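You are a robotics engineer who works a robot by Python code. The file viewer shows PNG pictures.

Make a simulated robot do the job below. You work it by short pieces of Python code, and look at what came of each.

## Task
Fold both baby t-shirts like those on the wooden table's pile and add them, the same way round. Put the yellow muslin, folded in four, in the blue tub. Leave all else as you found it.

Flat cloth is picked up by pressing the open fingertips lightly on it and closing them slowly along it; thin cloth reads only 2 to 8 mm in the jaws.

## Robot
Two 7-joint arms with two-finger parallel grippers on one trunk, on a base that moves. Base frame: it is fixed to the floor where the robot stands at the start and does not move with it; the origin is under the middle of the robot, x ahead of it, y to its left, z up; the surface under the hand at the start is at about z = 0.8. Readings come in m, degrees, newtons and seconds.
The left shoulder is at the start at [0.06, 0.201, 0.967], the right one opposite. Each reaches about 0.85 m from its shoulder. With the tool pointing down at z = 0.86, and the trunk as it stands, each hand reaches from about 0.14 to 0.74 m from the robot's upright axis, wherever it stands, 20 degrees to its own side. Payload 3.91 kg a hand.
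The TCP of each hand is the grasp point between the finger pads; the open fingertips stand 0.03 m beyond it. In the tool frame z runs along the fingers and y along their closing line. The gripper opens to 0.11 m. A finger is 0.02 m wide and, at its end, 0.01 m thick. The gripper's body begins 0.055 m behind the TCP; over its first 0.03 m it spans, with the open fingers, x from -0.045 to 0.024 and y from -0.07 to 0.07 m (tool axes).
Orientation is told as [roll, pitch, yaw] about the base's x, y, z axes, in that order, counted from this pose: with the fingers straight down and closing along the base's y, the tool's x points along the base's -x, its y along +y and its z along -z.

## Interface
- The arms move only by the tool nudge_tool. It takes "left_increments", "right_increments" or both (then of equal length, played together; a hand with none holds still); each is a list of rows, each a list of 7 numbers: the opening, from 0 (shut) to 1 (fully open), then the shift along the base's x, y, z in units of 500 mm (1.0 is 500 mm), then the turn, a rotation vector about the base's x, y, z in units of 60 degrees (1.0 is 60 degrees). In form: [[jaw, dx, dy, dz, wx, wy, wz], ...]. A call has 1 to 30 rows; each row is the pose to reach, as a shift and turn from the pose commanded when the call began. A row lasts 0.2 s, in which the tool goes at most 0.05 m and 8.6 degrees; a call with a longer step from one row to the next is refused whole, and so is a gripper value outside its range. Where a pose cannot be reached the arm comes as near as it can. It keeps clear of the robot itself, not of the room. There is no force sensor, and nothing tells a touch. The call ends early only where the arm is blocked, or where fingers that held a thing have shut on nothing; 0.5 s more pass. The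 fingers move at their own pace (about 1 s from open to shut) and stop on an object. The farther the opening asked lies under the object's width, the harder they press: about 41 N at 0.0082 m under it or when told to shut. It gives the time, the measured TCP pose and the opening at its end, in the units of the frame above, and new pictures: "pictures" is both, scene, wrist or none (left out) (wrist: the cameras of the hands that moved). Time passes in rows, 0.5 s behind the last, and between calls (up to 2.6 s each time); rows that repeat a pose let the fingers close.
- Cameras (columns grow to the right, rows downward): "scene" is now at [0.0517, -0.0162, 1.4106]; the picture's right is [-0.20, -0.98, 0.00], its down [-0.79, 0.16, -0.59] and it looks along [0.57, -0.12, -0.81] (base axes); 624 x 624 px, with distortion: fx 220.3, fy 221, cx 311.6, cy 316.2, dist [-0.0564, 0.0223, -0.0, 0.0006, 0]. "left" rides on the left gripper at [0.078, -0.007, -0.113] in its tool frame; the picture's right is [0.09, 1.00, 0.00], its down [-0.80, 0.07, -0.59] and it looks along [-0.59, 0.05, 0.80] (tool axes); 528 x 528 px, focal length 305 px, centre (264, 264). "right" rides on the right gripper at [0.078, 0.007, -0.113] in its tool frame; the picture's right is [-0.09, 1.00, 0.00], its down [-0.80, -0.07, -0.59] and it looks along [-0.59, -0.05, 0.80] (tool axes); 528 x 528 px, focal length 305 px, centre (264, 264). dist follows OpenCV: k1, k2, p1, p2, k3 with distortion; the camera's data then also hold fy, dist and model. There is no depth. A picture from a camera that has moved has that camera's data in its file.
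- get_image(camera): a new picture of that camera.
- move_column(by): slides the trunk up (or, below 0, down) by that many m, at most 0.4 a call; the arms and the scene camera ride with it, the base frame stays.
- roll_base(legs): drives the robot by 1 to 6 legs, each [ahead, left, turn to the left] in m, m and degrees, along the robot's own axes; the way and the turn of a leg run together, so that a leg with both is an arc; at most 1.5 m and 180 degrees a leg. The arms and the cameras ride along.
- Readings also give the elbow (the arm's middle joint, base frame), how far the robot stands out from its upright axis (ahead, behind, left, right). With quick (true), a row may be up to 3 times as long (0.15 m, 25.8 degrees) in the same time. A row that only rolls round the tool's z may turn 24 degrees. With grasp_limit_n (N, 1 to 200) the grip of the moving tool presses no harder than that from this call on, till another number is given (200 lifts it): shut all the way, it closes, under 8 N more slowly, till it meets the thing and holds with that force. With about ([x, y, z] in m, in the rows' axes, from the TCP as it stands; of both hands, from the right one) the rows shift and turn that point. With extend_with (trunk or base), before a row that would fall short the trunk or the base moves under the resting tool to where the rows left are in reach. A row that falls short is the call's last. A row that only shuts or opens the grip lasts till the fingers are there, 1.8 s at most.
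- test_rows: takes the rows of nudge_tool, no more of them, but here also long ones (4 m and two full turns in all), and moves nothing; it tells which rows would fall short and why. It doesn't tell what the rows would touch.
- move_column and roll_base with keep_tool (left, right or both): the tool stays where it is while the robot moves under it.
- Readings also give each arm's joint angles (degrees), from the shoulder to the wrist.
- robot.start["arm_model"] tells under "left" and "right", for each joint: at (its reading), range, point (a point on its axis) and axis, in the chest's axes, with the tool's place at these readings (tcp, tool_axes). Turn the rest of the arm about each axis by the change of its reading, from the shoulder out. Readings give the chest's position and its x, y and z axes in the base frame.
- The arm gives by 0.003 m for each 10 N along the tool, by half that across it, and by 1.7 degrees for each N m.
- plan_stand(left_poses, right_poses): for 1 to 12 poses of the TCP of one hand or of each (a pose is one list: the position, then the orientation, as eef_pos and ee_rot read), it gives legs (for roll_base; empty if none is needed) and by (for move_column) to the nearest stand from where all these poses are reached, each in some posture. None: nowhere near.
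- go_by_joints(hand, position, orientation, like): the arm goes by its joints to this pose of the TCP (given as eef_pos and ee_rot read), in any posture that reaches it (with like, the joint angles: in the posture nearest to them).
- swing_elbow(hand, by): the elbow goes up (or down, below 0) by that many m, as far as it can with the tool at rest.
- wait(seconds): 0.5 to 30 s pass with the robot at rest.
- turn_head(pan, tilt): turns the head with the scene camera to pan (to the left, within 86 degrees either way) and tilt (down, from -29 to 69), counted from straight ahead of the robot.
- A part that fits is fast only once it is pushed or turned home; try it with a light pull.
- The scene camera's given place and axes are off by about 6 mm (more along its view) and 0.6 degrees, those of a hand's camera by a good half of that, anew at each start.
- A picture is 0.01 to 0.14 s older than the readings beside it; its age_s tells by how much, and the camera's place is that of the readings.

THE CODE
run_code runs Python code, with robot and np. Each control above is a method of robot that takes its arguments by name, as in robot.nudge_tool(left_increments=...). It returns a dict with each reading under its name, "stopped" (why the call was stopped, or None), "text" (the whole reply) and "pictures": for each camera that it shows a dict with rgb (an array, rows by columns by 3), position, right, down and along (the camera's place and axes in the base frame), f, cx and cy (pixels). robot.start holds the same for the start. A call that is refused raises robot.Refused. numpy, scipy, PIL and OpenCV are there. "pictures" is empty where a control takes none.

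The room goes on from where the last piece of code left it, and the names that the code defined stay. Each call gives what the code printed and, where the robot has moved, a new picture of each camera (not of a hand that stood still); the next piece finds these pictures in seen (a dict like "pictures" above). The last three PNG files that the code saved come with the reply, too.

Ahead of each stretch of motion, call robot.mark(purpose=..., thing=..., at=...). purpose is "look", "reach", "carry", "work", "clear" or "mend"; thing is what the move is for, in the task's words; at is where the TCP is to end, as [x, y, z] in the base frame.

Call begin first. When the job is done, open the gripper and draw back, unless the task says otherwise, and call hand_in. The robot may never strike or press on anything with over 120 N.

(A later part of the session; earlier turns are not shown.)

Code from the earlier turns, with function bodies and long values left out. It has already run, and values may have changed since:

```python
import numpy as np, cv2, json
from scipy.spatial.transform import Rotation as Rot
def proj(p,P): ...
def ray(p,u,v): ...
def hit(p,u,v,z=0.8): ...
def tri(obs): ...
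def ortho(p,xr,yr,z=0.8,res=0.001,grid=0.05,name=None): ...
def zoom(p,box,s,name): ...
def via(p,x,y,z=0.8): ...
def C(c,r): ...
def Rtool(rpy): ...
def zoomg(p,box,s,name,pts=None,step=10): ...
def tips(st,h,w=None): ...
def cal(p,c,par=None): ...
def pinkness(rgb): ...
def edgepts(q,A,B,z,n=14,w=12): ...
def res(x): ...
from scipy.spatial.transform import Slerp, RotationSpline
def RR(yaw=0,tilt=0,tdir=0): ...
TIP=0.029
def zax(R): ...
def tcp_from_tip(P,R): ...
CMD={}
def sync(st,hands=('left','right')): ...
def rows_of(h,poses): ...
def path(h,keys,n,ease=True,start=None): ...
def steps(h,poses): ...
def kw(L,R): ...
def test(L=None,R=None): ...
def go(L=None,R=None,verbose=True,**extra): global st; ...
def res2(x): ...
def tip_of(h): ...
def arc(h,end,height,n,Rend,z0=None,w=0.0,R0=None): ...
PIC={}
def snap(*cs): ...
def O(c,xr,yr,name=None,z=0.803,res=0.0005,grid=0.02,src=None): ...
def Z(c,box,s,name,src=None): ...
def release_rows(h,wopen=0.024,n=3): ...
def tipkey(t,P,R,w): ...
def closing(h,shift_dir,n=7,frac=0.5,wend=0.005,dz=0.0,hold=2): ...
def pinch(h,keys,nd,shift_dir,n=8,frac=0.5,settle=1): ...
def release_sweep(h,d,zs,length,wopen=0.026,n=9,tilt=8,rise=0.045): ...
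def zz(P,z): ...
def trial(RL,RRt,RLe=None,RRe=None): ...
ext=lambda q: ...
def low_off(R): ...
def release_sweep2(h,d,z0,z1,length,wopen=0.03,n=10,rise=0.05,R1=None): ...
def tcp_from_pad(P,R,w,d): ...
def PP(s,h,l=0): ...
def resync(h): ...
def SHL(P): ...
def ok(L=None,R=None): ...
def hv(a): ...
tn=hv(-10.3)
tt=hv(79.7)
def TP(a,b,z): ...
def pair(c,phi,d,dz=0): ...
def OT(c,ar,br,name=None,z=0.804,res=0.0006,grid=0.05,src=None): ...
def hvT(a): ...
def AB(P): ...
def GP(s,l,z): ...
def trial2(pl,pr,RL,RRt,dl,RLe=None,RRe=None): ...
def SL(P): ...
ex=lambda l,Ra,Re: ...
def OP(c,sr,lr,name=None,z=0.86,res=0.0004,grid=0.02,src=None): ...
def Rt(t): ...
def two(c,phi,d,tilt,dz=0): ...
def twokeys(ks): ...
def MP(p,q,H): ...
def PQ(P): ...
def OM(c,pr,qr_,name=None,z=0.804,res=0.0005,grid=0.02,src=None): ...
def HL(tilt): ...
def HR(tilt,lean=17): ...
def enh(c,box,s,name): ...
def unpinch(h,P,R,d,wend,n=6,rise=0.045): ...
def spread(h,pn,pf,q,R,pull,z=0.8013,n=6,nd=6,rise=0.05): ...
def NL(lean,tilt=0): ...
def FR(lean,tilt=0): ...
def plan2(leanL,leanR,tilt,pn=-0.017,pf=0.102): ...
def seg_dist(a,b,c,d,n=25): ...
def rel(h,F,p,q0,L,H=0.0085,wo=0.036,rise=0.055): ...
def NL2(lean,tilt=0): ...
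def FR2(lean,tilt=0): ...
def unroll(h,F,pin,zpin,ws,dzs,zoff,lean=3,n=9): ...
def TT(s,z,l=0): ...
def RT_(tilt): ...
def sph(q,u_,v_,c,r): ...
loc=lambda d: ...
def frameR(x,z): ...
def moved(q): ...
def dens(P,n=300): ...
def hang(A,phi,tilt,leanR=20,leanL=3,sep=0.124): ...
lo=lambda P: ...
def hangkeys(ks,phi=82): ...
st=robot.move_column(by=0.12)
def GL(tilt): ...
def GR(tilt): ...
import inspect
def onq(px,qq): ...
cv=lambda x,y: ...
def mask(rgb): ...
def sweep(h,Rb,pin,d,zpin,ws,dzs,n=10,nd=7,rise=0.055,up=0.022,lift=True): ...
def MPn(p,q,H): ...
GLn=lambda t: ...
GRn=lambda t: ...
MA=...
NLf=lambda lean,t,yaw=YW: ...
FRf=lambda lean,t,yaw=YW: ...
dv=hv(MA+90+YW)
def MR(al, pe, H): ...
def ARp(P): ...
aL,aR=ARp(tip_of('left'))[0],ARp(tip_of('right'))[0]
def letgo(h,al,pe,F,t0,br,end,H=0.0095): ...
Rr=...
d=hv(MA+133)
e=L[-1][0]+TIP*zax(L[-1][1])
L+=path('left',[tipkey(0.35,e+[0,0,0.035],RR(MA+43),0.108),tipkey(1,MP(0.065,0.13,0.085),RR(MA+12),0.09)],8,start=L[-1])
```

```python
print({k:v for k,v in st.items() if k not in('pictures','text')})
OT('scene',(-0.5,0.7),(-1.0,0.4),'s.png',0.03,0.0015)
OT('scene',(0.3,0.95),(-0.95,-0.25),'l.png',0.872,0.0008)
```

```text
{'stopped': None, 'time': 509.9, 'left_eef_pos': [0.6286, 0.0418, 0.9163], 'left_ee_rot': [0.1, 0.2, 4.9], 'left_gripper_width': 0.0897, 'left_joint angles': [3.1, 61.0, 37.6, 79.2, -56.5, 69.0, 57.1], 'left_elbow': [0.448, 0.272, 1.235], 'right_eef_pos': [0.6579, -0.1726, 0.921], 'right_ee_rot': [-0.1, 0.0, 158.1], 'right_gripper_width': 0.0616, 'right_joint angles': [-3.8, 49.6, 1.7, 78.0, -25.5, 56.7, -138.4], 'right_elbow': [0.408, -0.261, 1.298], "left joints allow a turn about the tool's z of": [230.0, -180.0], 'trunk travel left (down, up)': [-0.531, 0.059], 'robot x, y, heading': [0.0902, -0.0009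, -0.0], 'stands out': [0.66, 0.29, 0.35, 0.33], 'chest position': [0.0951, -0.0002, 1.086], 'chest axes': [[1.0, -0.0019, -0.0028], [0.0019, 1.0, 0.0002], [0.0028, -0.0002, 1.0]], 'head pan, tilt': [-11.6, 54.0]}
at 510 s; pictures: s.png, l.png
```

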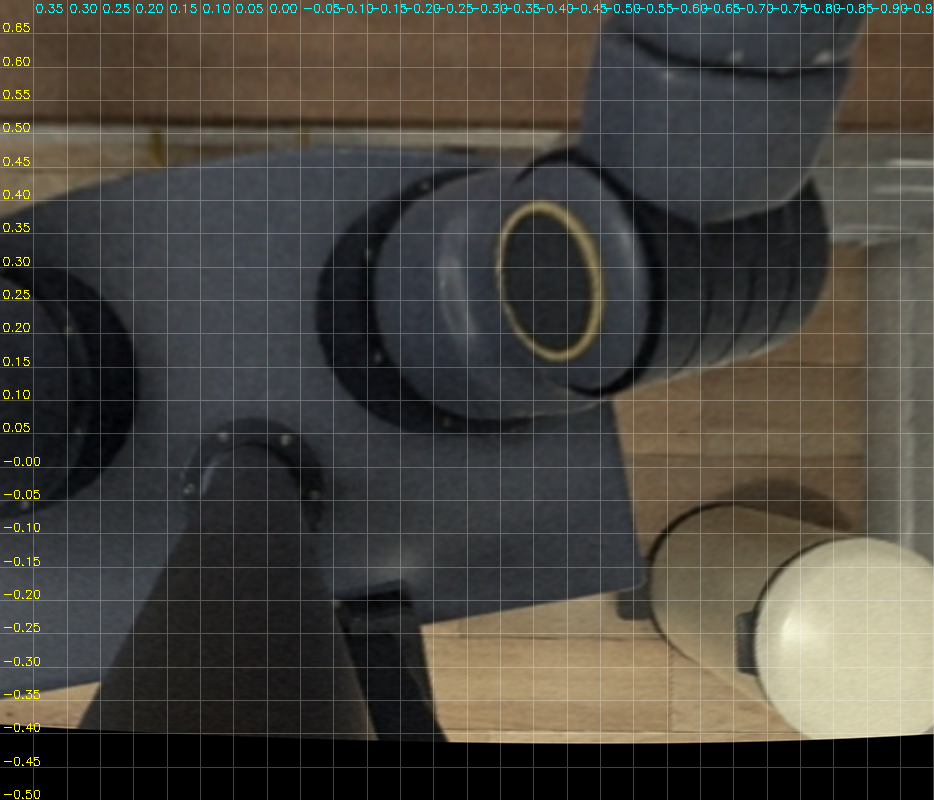

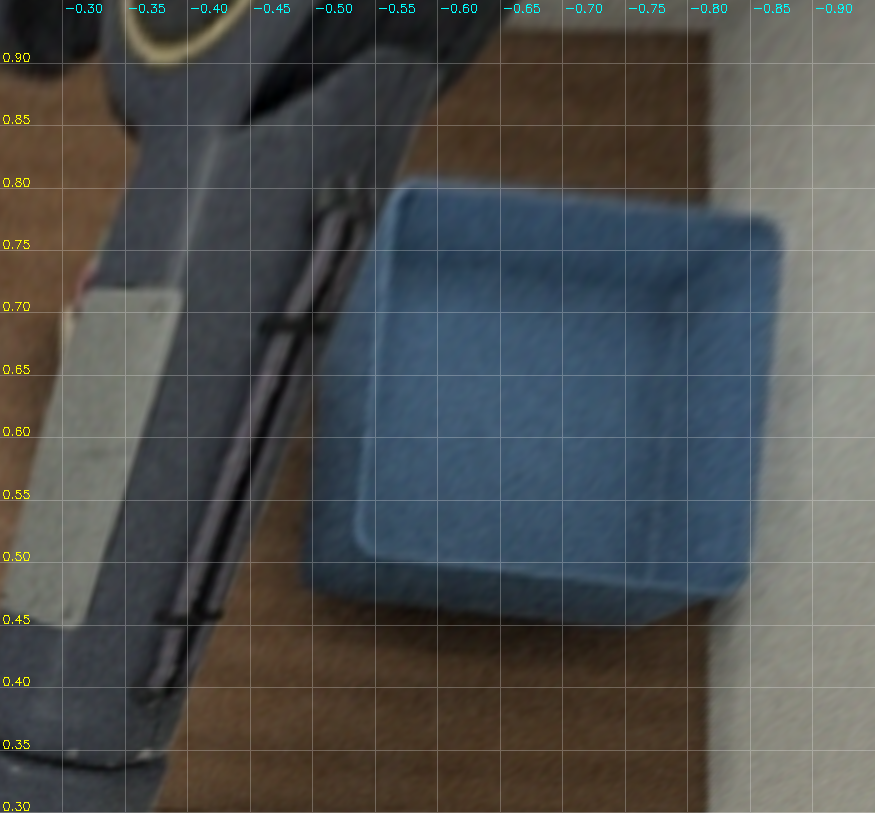

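```python
from scipy.optimize import minimize
T0=np.array([0.404,-0.613,0]); t1=hv(-15.5); t2=hv(74.5)
def TB(s,l,z): return T0+t1*s+t2*l+[0,0,z]
print(AB(T0))
def outline(x,y,h):
    e=np.linspace(-1,1,25); P=np.concatenate([np.c_[0.29*e,0.225+0*e],np.c_[0.29*e,-0.225+0*e],np.c_[0.29+0*e,0.225*e],np.c_[-0.29+0*e,0.225*e]])
    c,s=np.cos(np.radians(h)),np.sin(np.radians(h)); W=P@np.array([[c,s],[-s,c]])+[x,y]
    return np.c_[W@tn[:2],W@tt[:2]]
def boxd(P,a0,a1,b0,b1):
    da=np.maximum(a0-P[:,0],P[:,0]-a1); db=np.maximum(b0-P[:,1],P[:,1]-b1)
    return np.where((da>0)|(db>0),np.hypot(np.maximum(da,0),np.maximum(db,0)),np.maximum(da,db)).min()
def clear(x,y,h):
    P=outline(x,y,h)
    return boxd(P,0.32,1,-1,-0.28),boxd(P,-0.23,-0.13,-0.6,-0.52),np.hypot(P[:,0]+0.19,P[:,1]+0.71).min()-0.15
def sh(x,y,h,sg): return np.array([x,y,0])+0.063*hv(h)+sg*0.201*hv(h+90)
eL=TB(0.08,-0.06,0); eR=TB(0.08,-0.18,0)
for h in (-10,-15,-20,-25,-30,-35,-40,-45):
    best=None
    for x in np.arange(-0.14,0.08,0.005):
        for y in np.arange(-0.34,-0.1,0.005):
            dl=np.linalg.norm(sh(x,y,h,1)-eL); 
            if best is not None and dl>best[0]: continue
            if min(clear(x,y,h))<0.033: continue
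            best=(dl,np.linalg.norm(sh(x,y,h,-1)-eR),np.linalg.norm(sh(x,y,h,-1)-eL),x,y)
    print(h,np.round(best,3),np.round(clear(best[3],best[4],h),3))
```

```text
[ 0.5071 -0.5309  0.    ]
-10 [ 0.754  0.575  0.543 -0.055 -0.255] [0.037 0.033 0.074]
-15 [ 0.729  0.583  0.555 -0.055 -0.265] [0.036 0.034 0.078]
-20 [ 0.711  0.6    0.575 -0.06  -0.27 ] [0.037 0.035 0.083]
-25 [ 0.692  0.618  0.596 -0.065 -0.275] [0.034 0.034 0.084]
-30 [ 0.679  0.643  0.623 -0.075 -0.275] [0.034 0.033 0.082]
-35 [ 0.675  0.675  0.654 -0.085 -0.265] [0.036 0.037 0.084]
-40 [ 0.671  0.707  0.685 -0.095 -0.255] [0.036 0.035 0.079]
-45 [ 0.667  0.737  0.714 -0.1   -0.24 ] [0.034 0.037 0.077]
at 510 s; pictures: none, as the robot has not moved
```

```python
YQ=2.0
GLq=lambda tilt,lean,A=None: RR(0,tilt,(MA+YQ if A is None else A))*RR(0,lean,(MA+YQ if A is None else A)-90)*RR((MA+YQ if A is None else A)-90)
GRq=lambda tilt,lean,A=None: RR(0,tilt,(MA+YQ if A is None else A))*RR(0,lean,(MA+YQ if A is None else A)+90)*RR((MA+YQ if A is None else A)+90)
slL=Slerp([0,1],Rot.concatenate([CMD['left']['R'],GLq(3.5,2.5)])); slR=Slerp([0,1],Rot.concatenate([CMD['right']['R'],GRq(3.5,2.5)]))
L=path('left',[tipkey(0.6,MP(0.028,0.158,0.065),slL(0.66),0.07),tipkey(1,MP(0.012,0.138,0.03),GLq(3.5,2.5),0.057)],16)
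Rr=path('right',[tipkey(0.6,MP(0.04,-0.025,0.065),slR(0.66),0.056),tipkey(1,MP(0.016,0.020,0.03),GRq(3.5,2.5),0.051)],16)
if ok(L,Rr):
    robot.mark(purpose='reach',thing='yellow muslin',at=list(L[-1][0]))
    go(L,Rr)
    snap('scene','left','right')
    OM('left',(-0.06,0.12),(0.04,0.22),'l.png',0.805,0.00022)
    OM('right',(-0.06,0.12),(-0.06,0.12),'r.png',0.805,0.00022)
```

```text
left pos [0.575, 0.0585, 0.8621] err mm [-1.2  0.2  1.2] rot [3.4, -2.4, -95.1] w 0.0587 q [15.6, 64.3, 46.4, 97.2, -74.6, 62.0, -27.9]
right pos [0.5656, -0.0619, 0.861] err mm [ 0.3 -0.1  0.1] rot [-3.5, -2.4, 85.2] w 0.0526 q [-29.5, 53.3, -17.6, 99.6, -8.1, 30.8, -60.4]
at 514 s; pictures: scene, right, left, l.png, r.png
```

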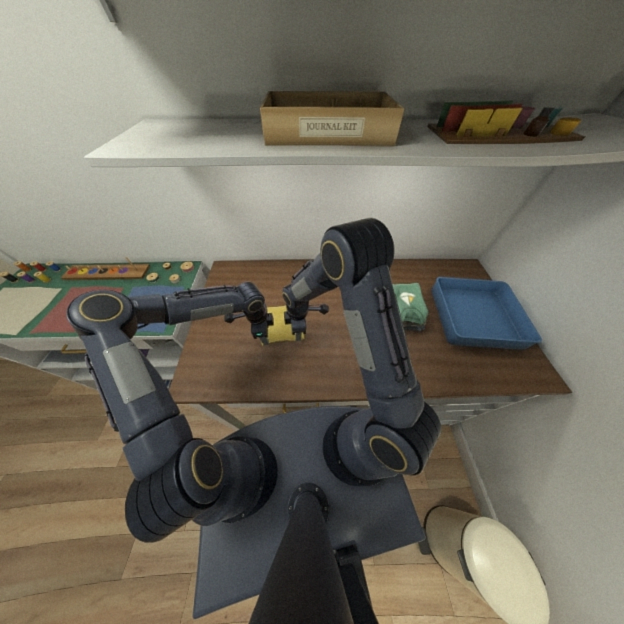

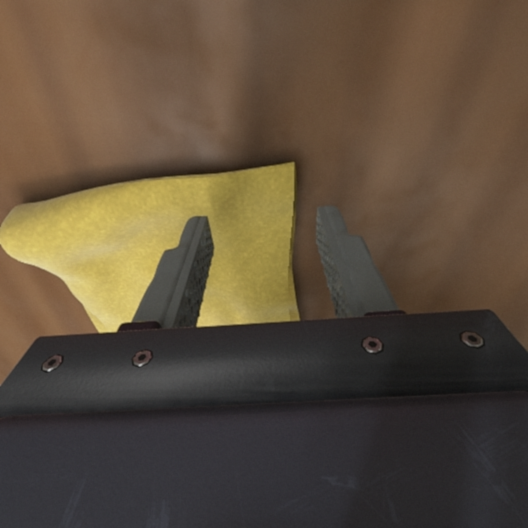

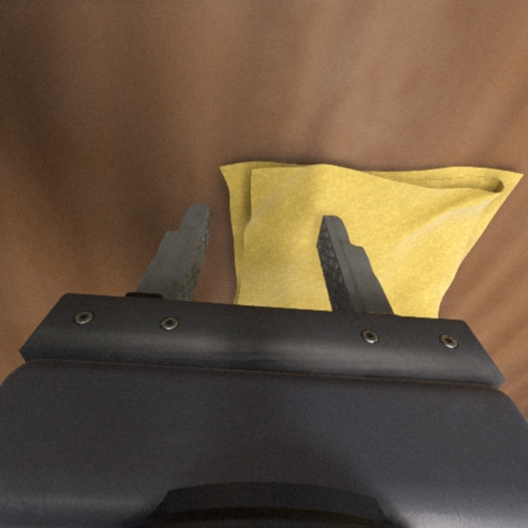

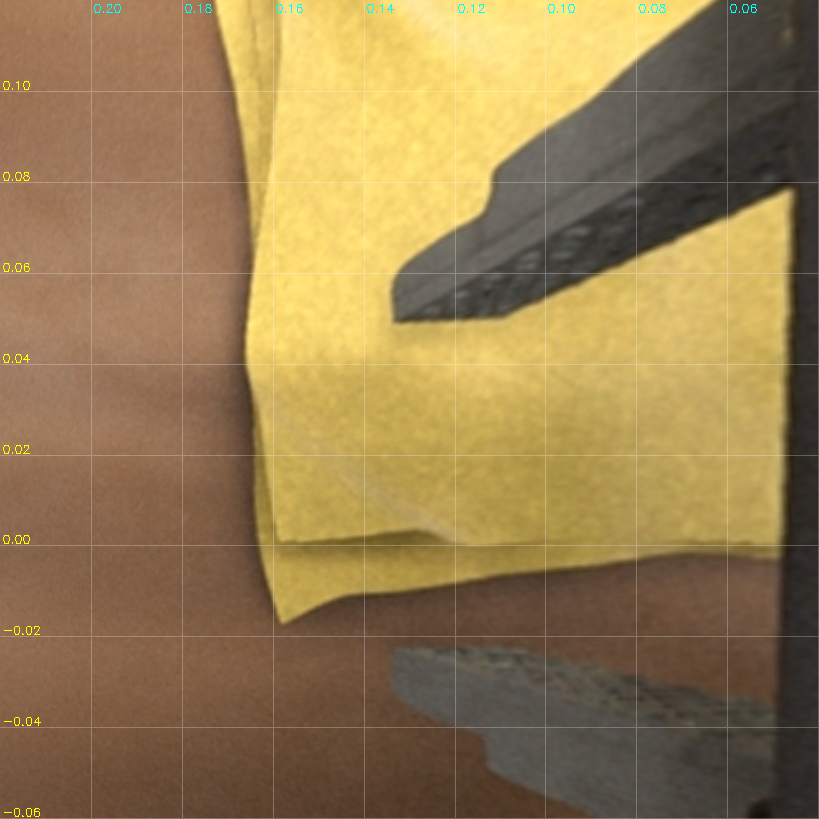

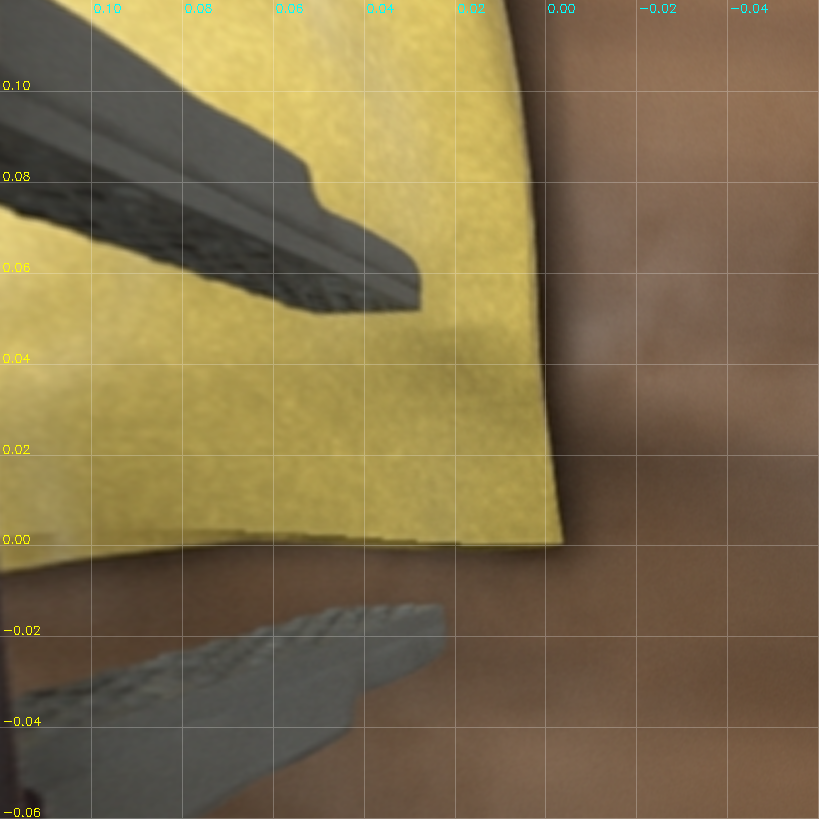

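```python
uq=hv(MA+YQ)
def edgepinch(h,G,pin,w0,zin,n=8):
    def pose(w_,up=0):
        tl=min(np.degrees(np.arcsin(min(0.0034/max(w_,1e-4),1))),6.5); R=G(tl,2.5); we=max(w_,0.005)
        return (tcp_from_pad(zz(pin,zin+low_off(R)+up),R,we,-uq),R,w_)
    rows=path(h,[(1,)+pose(w0)],4); rows+=[rows[-1]]
    rows+=[pose(w_) for w_ in np.linspace(w0,0,n+1)[1:]]; rows+=[rows[-1]]*3
    return rows
L=edgepinch('left',GLq,MP(0.040,0.139,0),0.056,0.8022)
Rr=edgepinch('right',GRq,MP(0.040,0.020,0),0.049,0.8027)
tl=L[-1][0]+TIP*zax(L[-1][1]); tr=Rr[-1][0]+TIP*zax(Rr[-1][1]); print(PQ(tl),PQ(tr))
L+=path('left',[tipkey(1,tl+uq*0.025+[0,0,0.065],GLq(6.5,2.5),0)],5,start=L[-1])
Rr+=path('right',[tipkey(1,tr+uq*0.025+[0,0,0.065],GRq(6.5,2.5),0)],5,start=Rr[-1])
if ok(L,Rr):
    robot.mark(purpose='carry',thing='yellow muslin',at=list(L[-1][0]))
    go(L,Rr)
    snap('scene','left','right')
    Z('scene',(230,270,340,370),9,'s.png')
    Z('left',(150,60,528,320),3,'l.png')
    Z('right',(0,60,380,320),3,'r.png')
```

```text
[0.0375 0.1389 0.0004] [0.0375 0.0199 0.0009]
left pos [0.6238, 0.0539, 0.8973] err mm [-1.2 -0.1  1.2] rot [6.4, -2.5, -95.3] w 0.0042 q [13.5, 63.9, 48.6, 88.2, -72.5, 65.5, -34.3]
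right pos [0.6098, -0.0663, 0.8966] err mm [-0.3  0.3 -0. ] rot [-6.6, -2.6, 85.2] w 0.0027 q [-28.3, 51.4, -17.4, 92.5, -9.6, 36.3, -61.4]
at 519 s; pictures: scene, right, left, s.png, l.png, r.png
```

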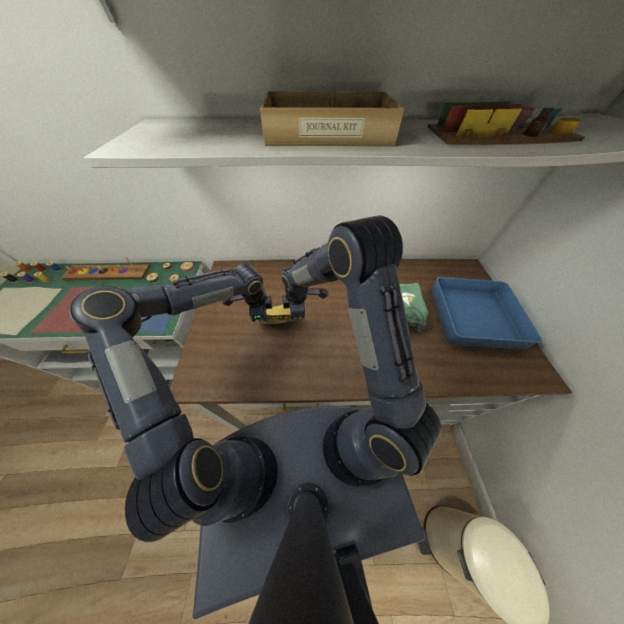

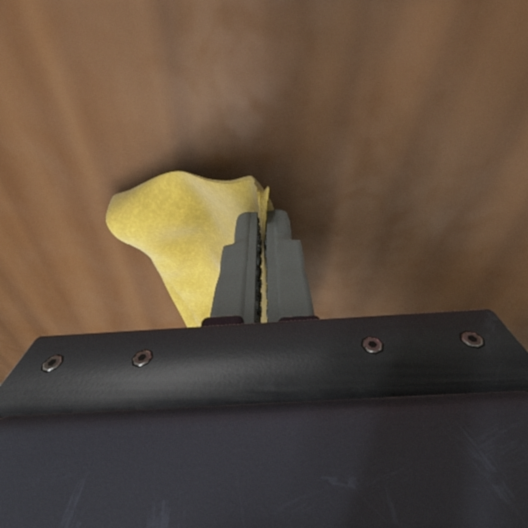

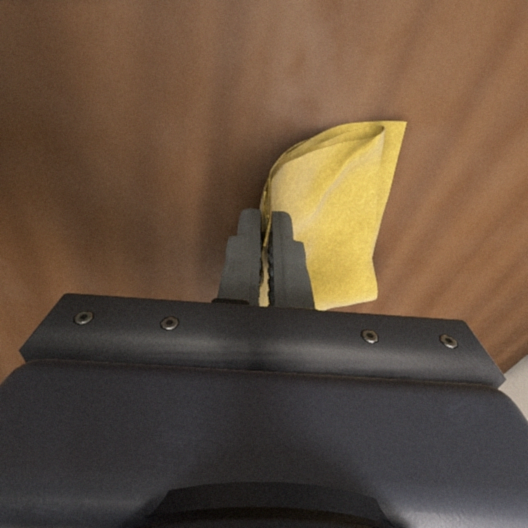

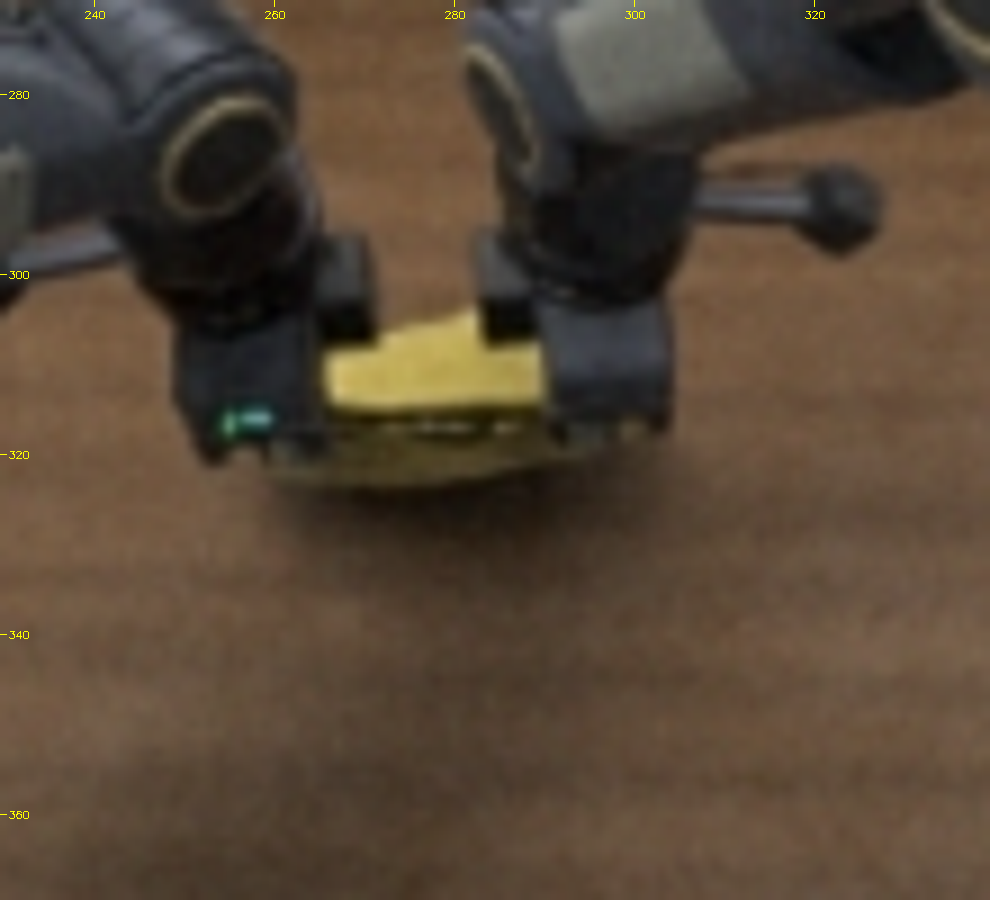

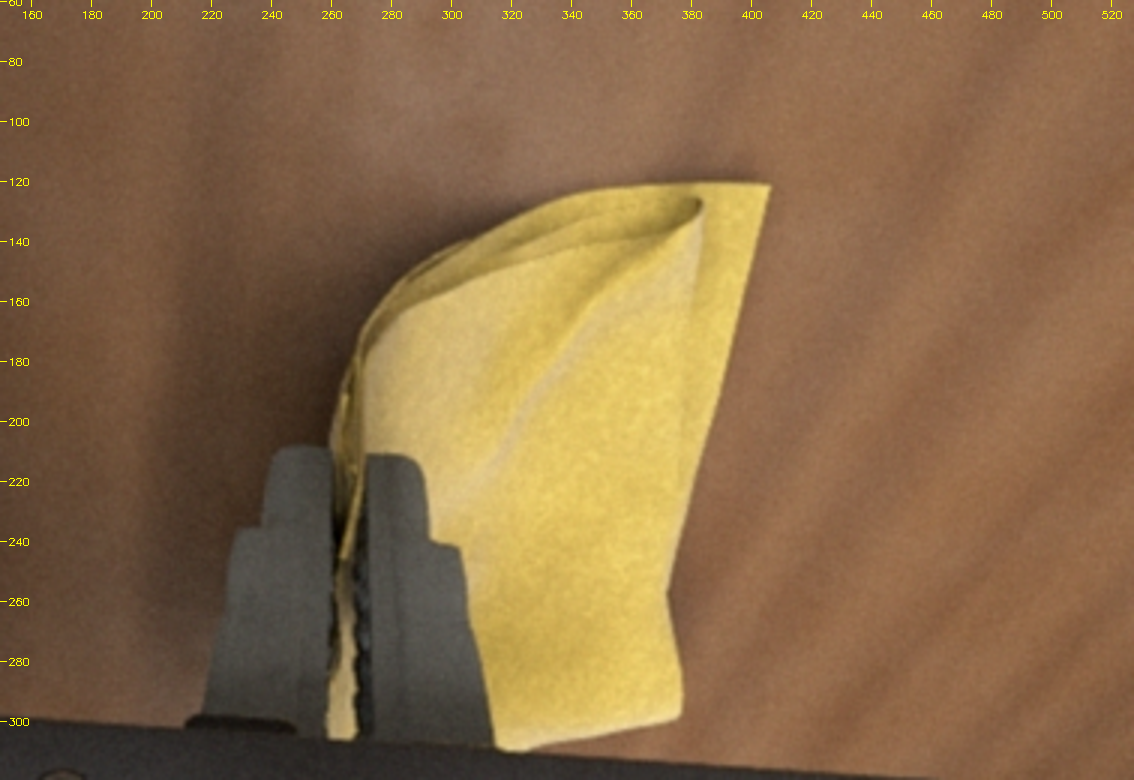

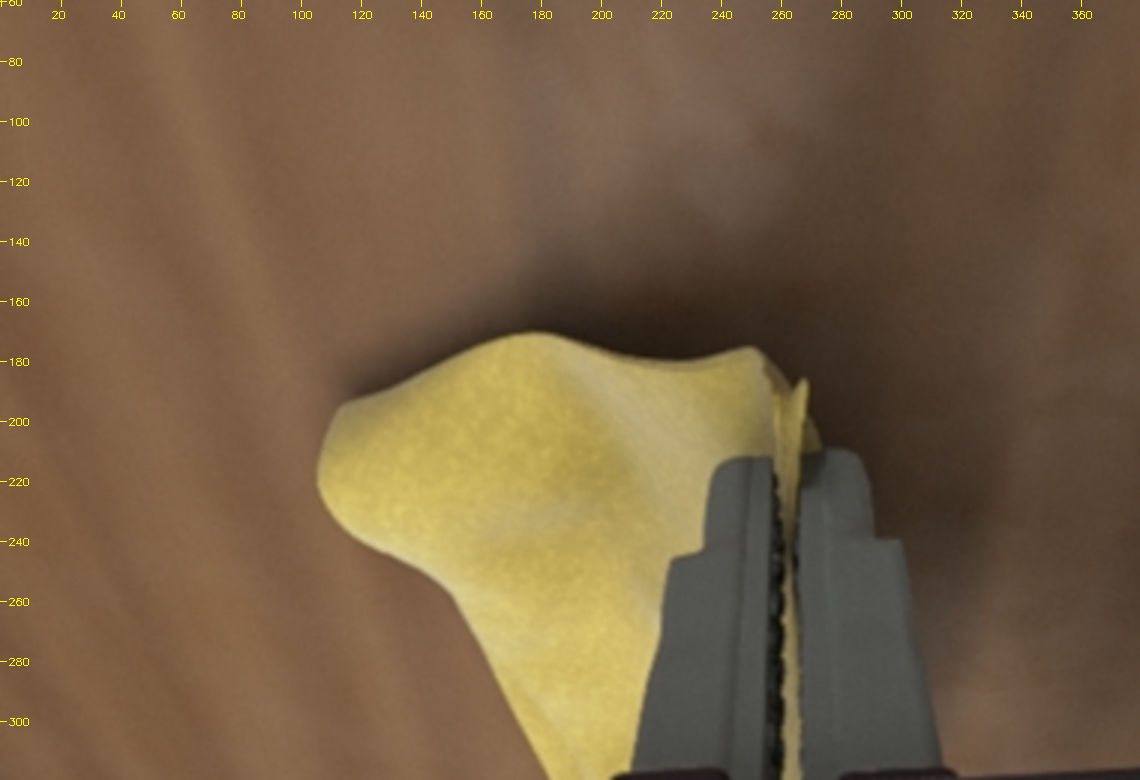

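```python
SEP=float(np.linalg.norm(tip_of('left')-tip_of('right'))); print(SEP)
def pair(t,mid,A,tl,tr=None,ll=2.5,lr=2.5,w=0):
    v=hv(A+90)*SEP/2
    return tipkey(t,np.array(mid)+v,GLq(tl,ll,A),w),tipkey(t,np.array(mid)-v,GRq(tl if tr is None else tr,lr,A),w)
m0=(tip_of('left')+tip_of('right'))/2; print(m0)
ks=[pair(0.35,m0+uq*0.035+[0,0,0.085],MA+YQ,10),pair(0.65,[0.655,-0.055,1.035],1,13),pair(1,[0.63,-0.15,1.085],9.5,16)]
L=path('left',[k[0] for k in ks],15); Rr=path('right',[k[1] for k in ks],15)
for leg in ([-0.13,-0.12,-25],):
    for mode in('direct','twist'):
        x,y,h=0.0902,-0.0009,0; cs=[]
        for i in range(40):
            dd=np.array(leg[:2])/40
            if mode=='twist': c,s=np.cos(np.radians(h)),np.sin(np.radians(h)); dd=np.array([c*dd[0]-s*dd[1],s*dd[0]+c*dd[1]])
            x+=dd[0]; y+=dd[1]; h+=leg[2]/40; cs.append(min(clear(x,y,h)))
        c2=[min(clear(x+(-0.065-x)*s,y+(-0.275-y)*s,h)) for s in np.linspace(0,1,20)]
        print(mode,round(x,3),round(y,3),round(min(cs),3),round(min(c2),3))
if ok(L,Rr):
    robot.mark(purpose='carry',thing='yellow muslin',at=list(L[-1][0]))
    go(L,Rr)
    print(st['left_elbow'],st['right_elbow'],st['stands out'])
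    snap('scene','left','right')
    Z('scene',(250,200,450,400),5,'s.png')
    Z('left',(100,40,450,320),3,'l.png')
    Z('right',(80,40,430,320),3,'r.png')
```

```text
0.11900105041553202
[ 0.6208 -0.0066  0.8676]
direct -0.04 -0.121 -0.002 0.034
twist -0.061 -0.09 0.004 0.034
left pos [0.6108, -0.0918, 1.1137] err mm [-1.3 -0.4  0.8] rot [15.8, -2.4, -81.3] w 0.0042 q [-16.2, 56.1, 52.1, 66.6, -65.7, 87.2, -15.7]
right pos [0.6324, -0.2119, 1.1123] err mm [ 0.2 -0.6 -0.6] rot [-15.8, -2.5, 100.3] w 0.0027 q [-18.0, 23.1, -15.3, 84.7, -11.1, 59.0, -93.6]
[0.422, 0.192, 1.291] [0.278, -0.27, 1.393] [0.58, 0.29, 0.29, 0.33]
at 524 s; pictures: scene, right, left, s.png, l.png, r.png
```

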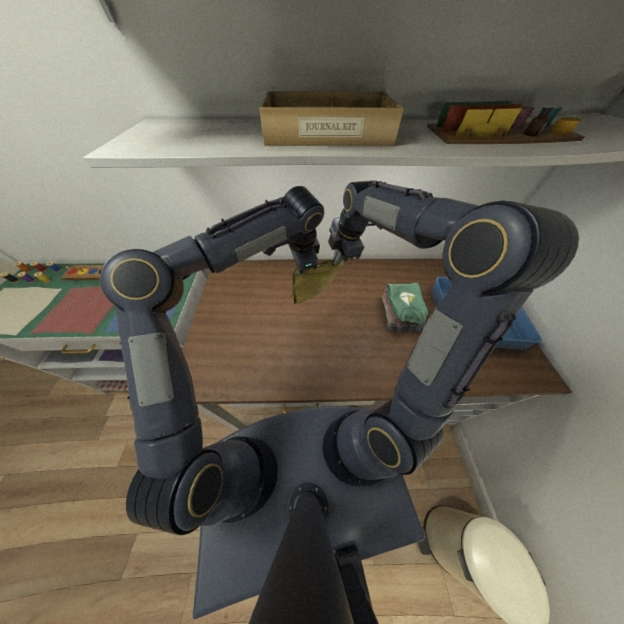

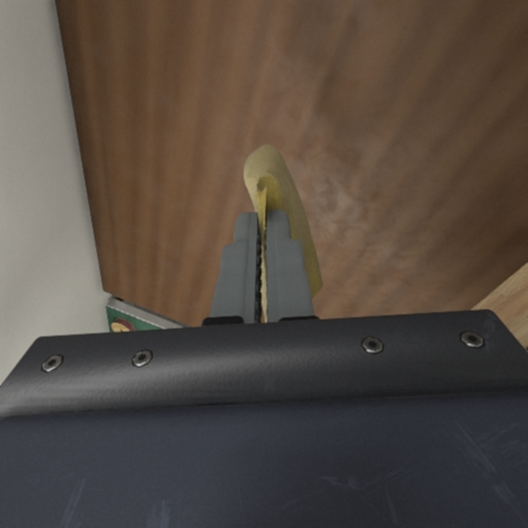

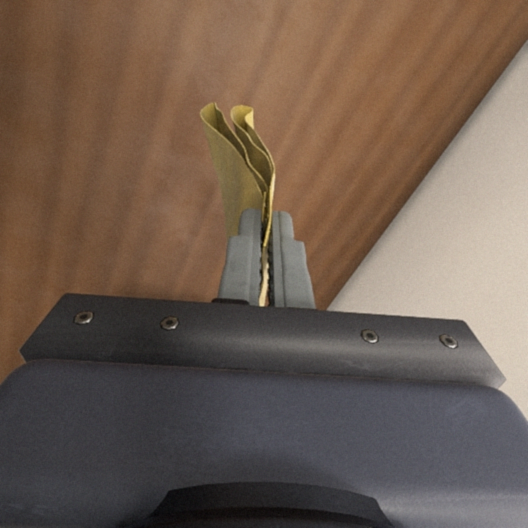

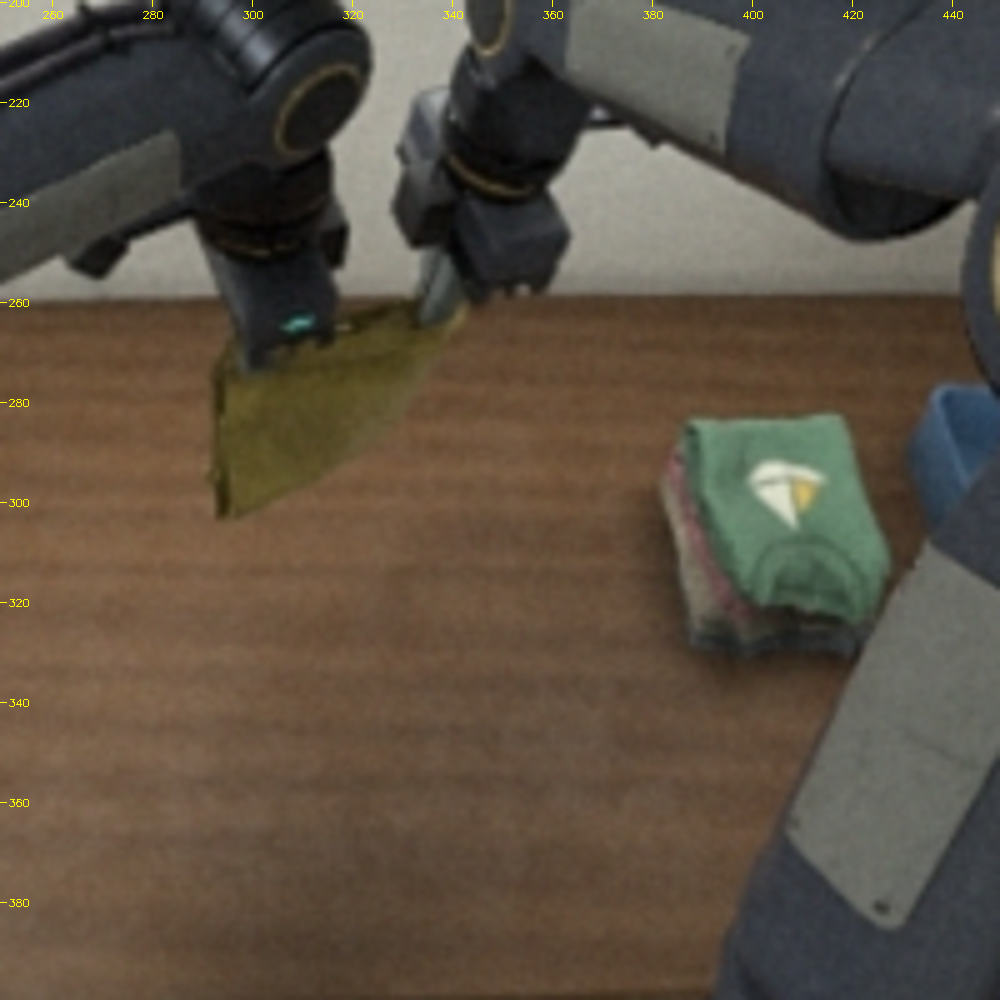

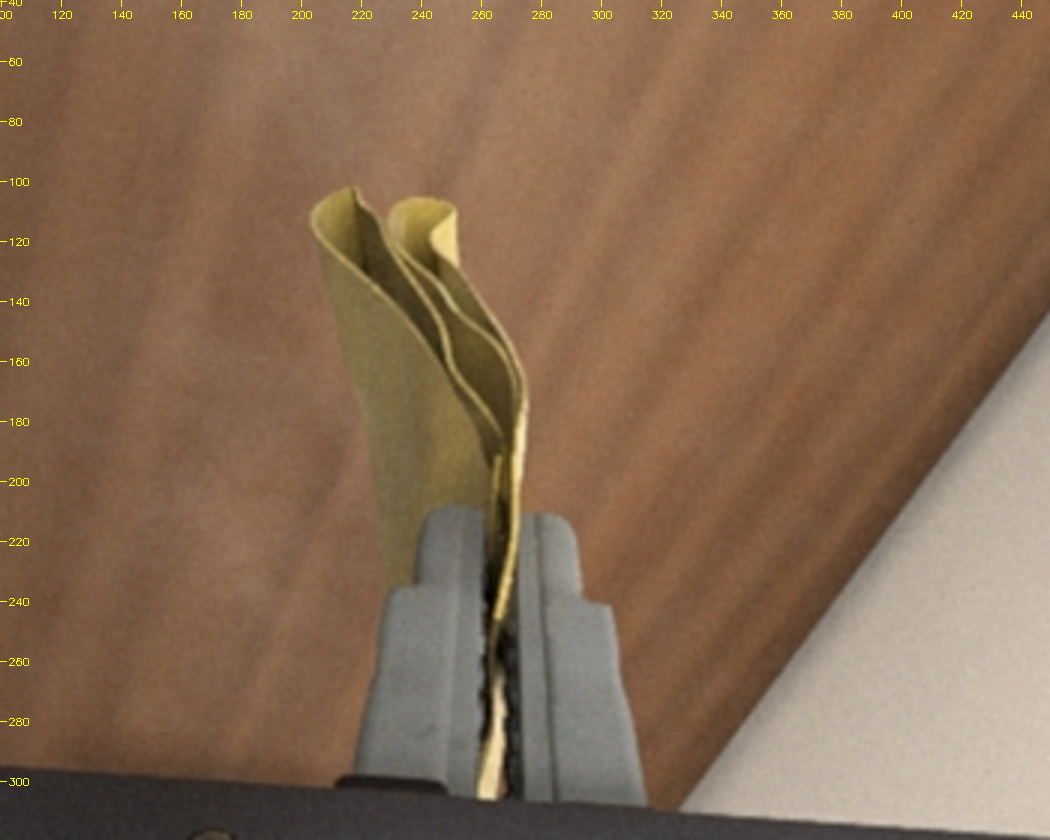

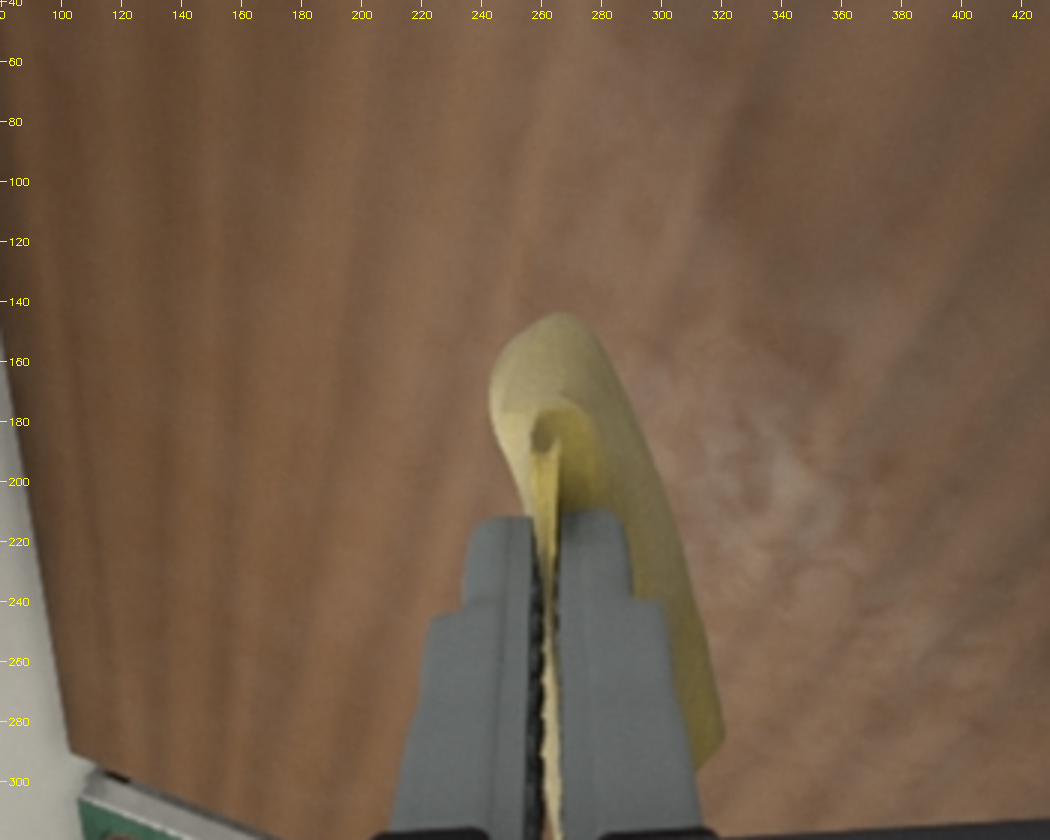

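```python
def simleg(p,leg,mode):
    x,y,h=p; h0=h; cs=[]
    for i in range(40):
        hh=h if mode=='twist' else h0
        c,s=np.cos(np.radians(hh)),np.sin(np.radians(hh)); dd=np.array(leg[:2])/40
        x+=c*dd[0]-s*dd[1]; y+=s*dd[0]+c*dd[1]; h+=leg[2]/40; cs.append(min(clear(x,y,h)))
    return (x,y,h),min(cs)
for leg in ([-0.165,-0.05,-25],[-0.17,-0.02,-25],[-0.17,-0.07,-15],[-0.17,-0.05,-15],[-0.17,-0.08,-12]):
    for mode in('direct','twist'):
        e,c1=simleg((0.0902,-0.0009,0),leg,mode)
        c2=min(min(clear(e[0]+(-0.065-e[0])*s,e[1]+(-0.275-e[1])*s,e[2]+(-25-e[2])*s)) for s in np.linspace(0,1,20))
        print(leg,mode,np.round(e,3),round(c1,3),round(c2,3))
```

```text
[-0.165, -0.05, -25] direct [ -0.075  -0.051 -25.   ] 0.032 0.034
[-0.165, -0.05, -25] twist [ -0.08   -0.015 -25.   ] 0.04 0.034
[-0.17, -0.02, -25] direct [ -0.08   -0.021 -25.   ] 0.046 0.034
[-0.17, -0.02, -25] twist [ -0.079   0.015 -25.   ] 0.054 0.034
[-0.17, -0.07, -15] direct [ -0.08   -0.071 -15.   ] 0.032 0.034
[-0.17, -0.07, -15] twist [ -0.087  -0.049 -15.   ] 0.039 0.034
[-0.17, -0.05, -15] direct [ -0.08   -0.051 -15.   ] 0.042 0.034
[-0.17, -0.05, -15] twist [ -0.084  -0.029 -15.   ] 0.049 0.034
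[-0.17, -0.08, -12] direct [ -0.08   -0.081 -12.   ] 0.03 0.034
[-0.17, -0.08, -12] twist [ -0.087  -0.063 -12.   ] 0.036 0.034
at 524 s; pictures: none, as the robot has not moved
```

```python
robot.mark(purpose='carry',thing='yellow muslin',at=[0.36,-0.59,1.114])
st=robot.roll_base(legs=[[-0.165,-0.05,-25]]); print(st['stopped'],st['robot x, y, heading'])
x,y,h=st['robot x, y, heading']
if not st['stopped']:
    dd=np.array([-0.065-x,-0.272-y,0]); leg=[float(dd@hv(h)),float(dd@hv(h+90)),0.0]
    print(leg,clear(-0.065,-0.272,h))
    if min(clear(-0.065,-0.272,h))>0.025:
        st=robot.roll_base(legs=[leg]); print(st['stopped'],st['robot x, y, heading'])
sync(st)
print({k:v for k,v in st.items() if k not in('pictures','text')})
snap('scene','left','right')
Z('scene',(250,180,520,420),4,'s.png')
```

```text
None [-0.0763, -0.0145, -25.0]
[0.11906548039174426, -0.22859866880426746, 0.0] (np.float64(0.03577883080516847), np.float64(0.03701224688869433), np.float64(0.08625962930865114))
stopped in leg 1: the robot was blocked (the scanner: something stands in the base's way); the commanded pose is now the measured one [-0.0716, -0.2473, -24.9]
{'stopped': "stopped in leg 1: the robot was blocked (the scanner: something stands in the base's way); the commanded pose is now the measured one", 'time': 532.0, 'left_eef_pos': [0.3659, -0.5486, 1.1137], 'left_ee_rot': [15.8, -2.4, -105.9], 'left_gripper_width': 0.0042, 'left_joint angles': [-16.2, 56.2, 52.1, 66.4, -65.7, 87.3, -15.6], 'left_elbow': [0.312, -0.212, 1.29], 'right_eef_pos': [0.3347, -0.6665, 1.1123], 'right_ee_rot': [-15.8, -2.4, 75.7], 'right_gripper_width': 0.0027, 'right_joint angles': [-18.0, 23.1, -15.3, 84.7, -11.1, 59.0, -93.7], 'right_elbow': [-0.012, -0.571, 1.393], 'trunk travel left (down, up)': [-0.531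, 0.059], 'robot x, y, heading': [-0.0716, -0.2473, -24.9], 'stands out': [0.58, 0.29, 0.29, 0.33], 'chest position': [-0.0656, -0.2497, 1.0864], 'chest axes': [[0.9076, -0.4199, -0.0023], [0.4199, 0.9076, 0.0006], [0.0018, -0.0015, 1.0]], 'head pan, tilt': [-11.6, 54.0], 'stopped in leg 1': "the robot was blocked (the scanner: something stands in the base's way); the commanded pose is now the measured one"}
at 532 s; pictures: scene, right, left, s.png
```

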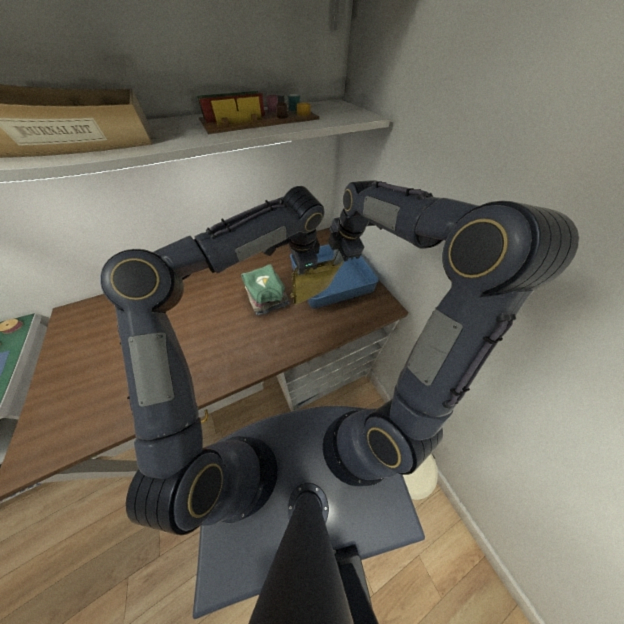

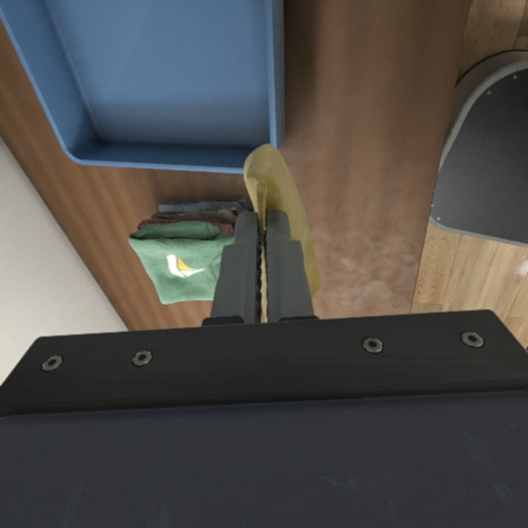

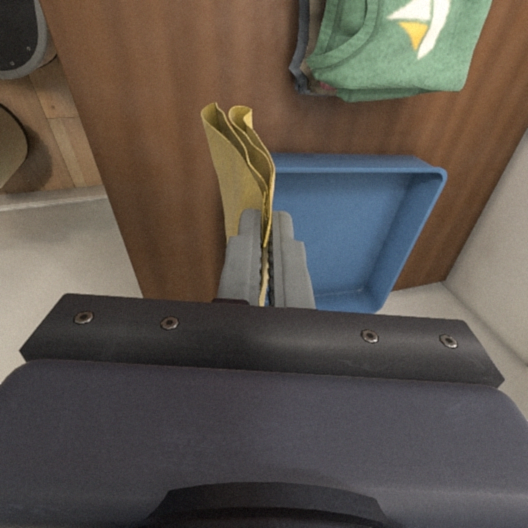

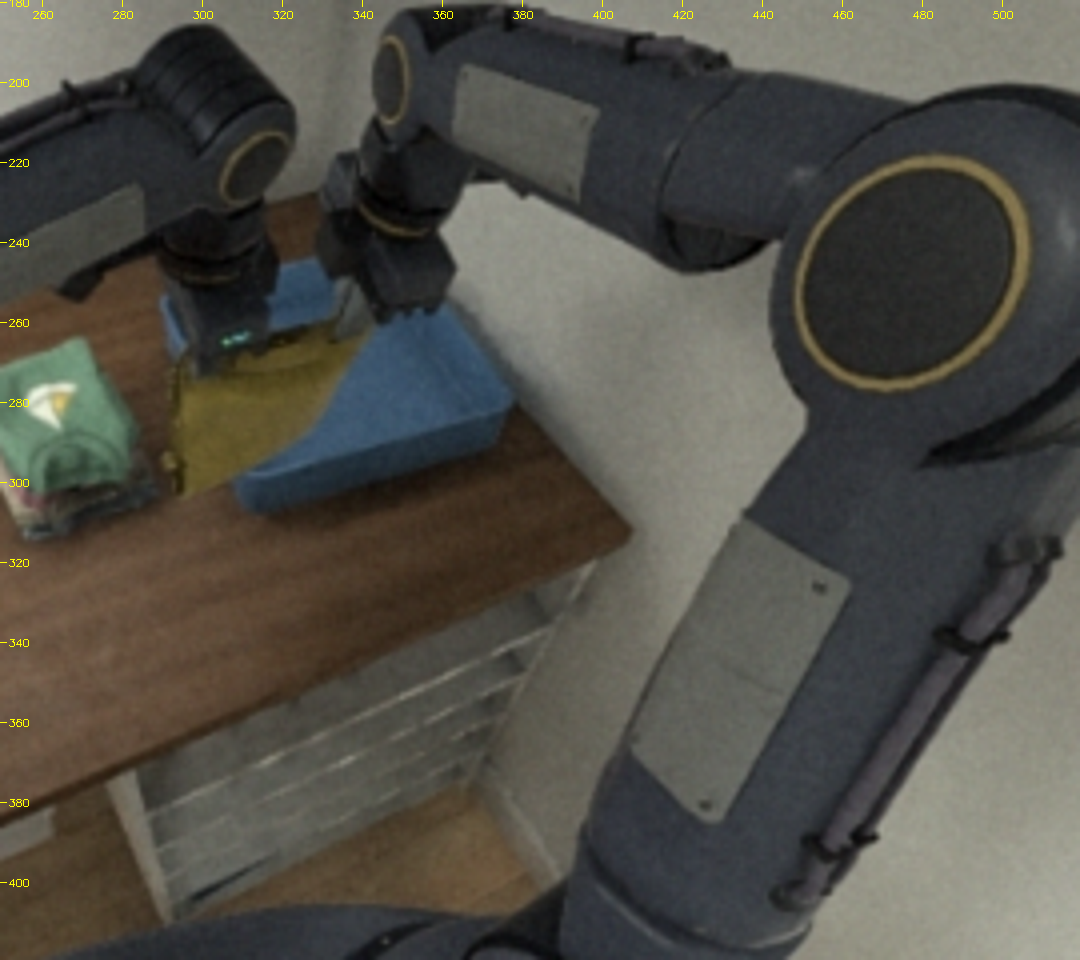

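```python
def OB(c,sr,lr,name=None,z=0.806,res=0.0005,grid=0.02,src=None):
    q=dict(cal((src or PIC)[c],c)); M=np.array([t1,t2,[0,0,1]])
    q['position']=M@(q['position']-T0)
    for kk in('right','down','along'): q[kk]=M@q[kk]
    return ortho(q,sr,lr,z=z,res=res,grid=grid,name=name)
def SL(P): d=np.array(P)-T0; return np.round([d@t1,d@t2,P[2]],4)
OB('left',(-0.08,0.36),(-0.38,0.2),'l.png',0.872,0.0005,0.04)
OB('right',(-0.08,0.36),(-0.38,0.2),'r.png',0.872,0.0005,0.04)
qL=cal(PIC['left'],'left'); qR=cal(PIC['right'],'right'); qS=cal(PIC['scene'],'scene')
print(SL(qL['position']),SL(qR['position']))
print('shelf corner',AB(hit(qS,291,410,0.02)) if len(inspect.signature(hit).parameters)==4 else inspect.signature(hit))
```

```text
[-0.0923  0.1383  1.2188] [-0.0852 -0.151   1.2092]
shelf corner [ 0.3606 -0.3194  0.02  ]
at 532 s; pictures: l.png, r.png
```

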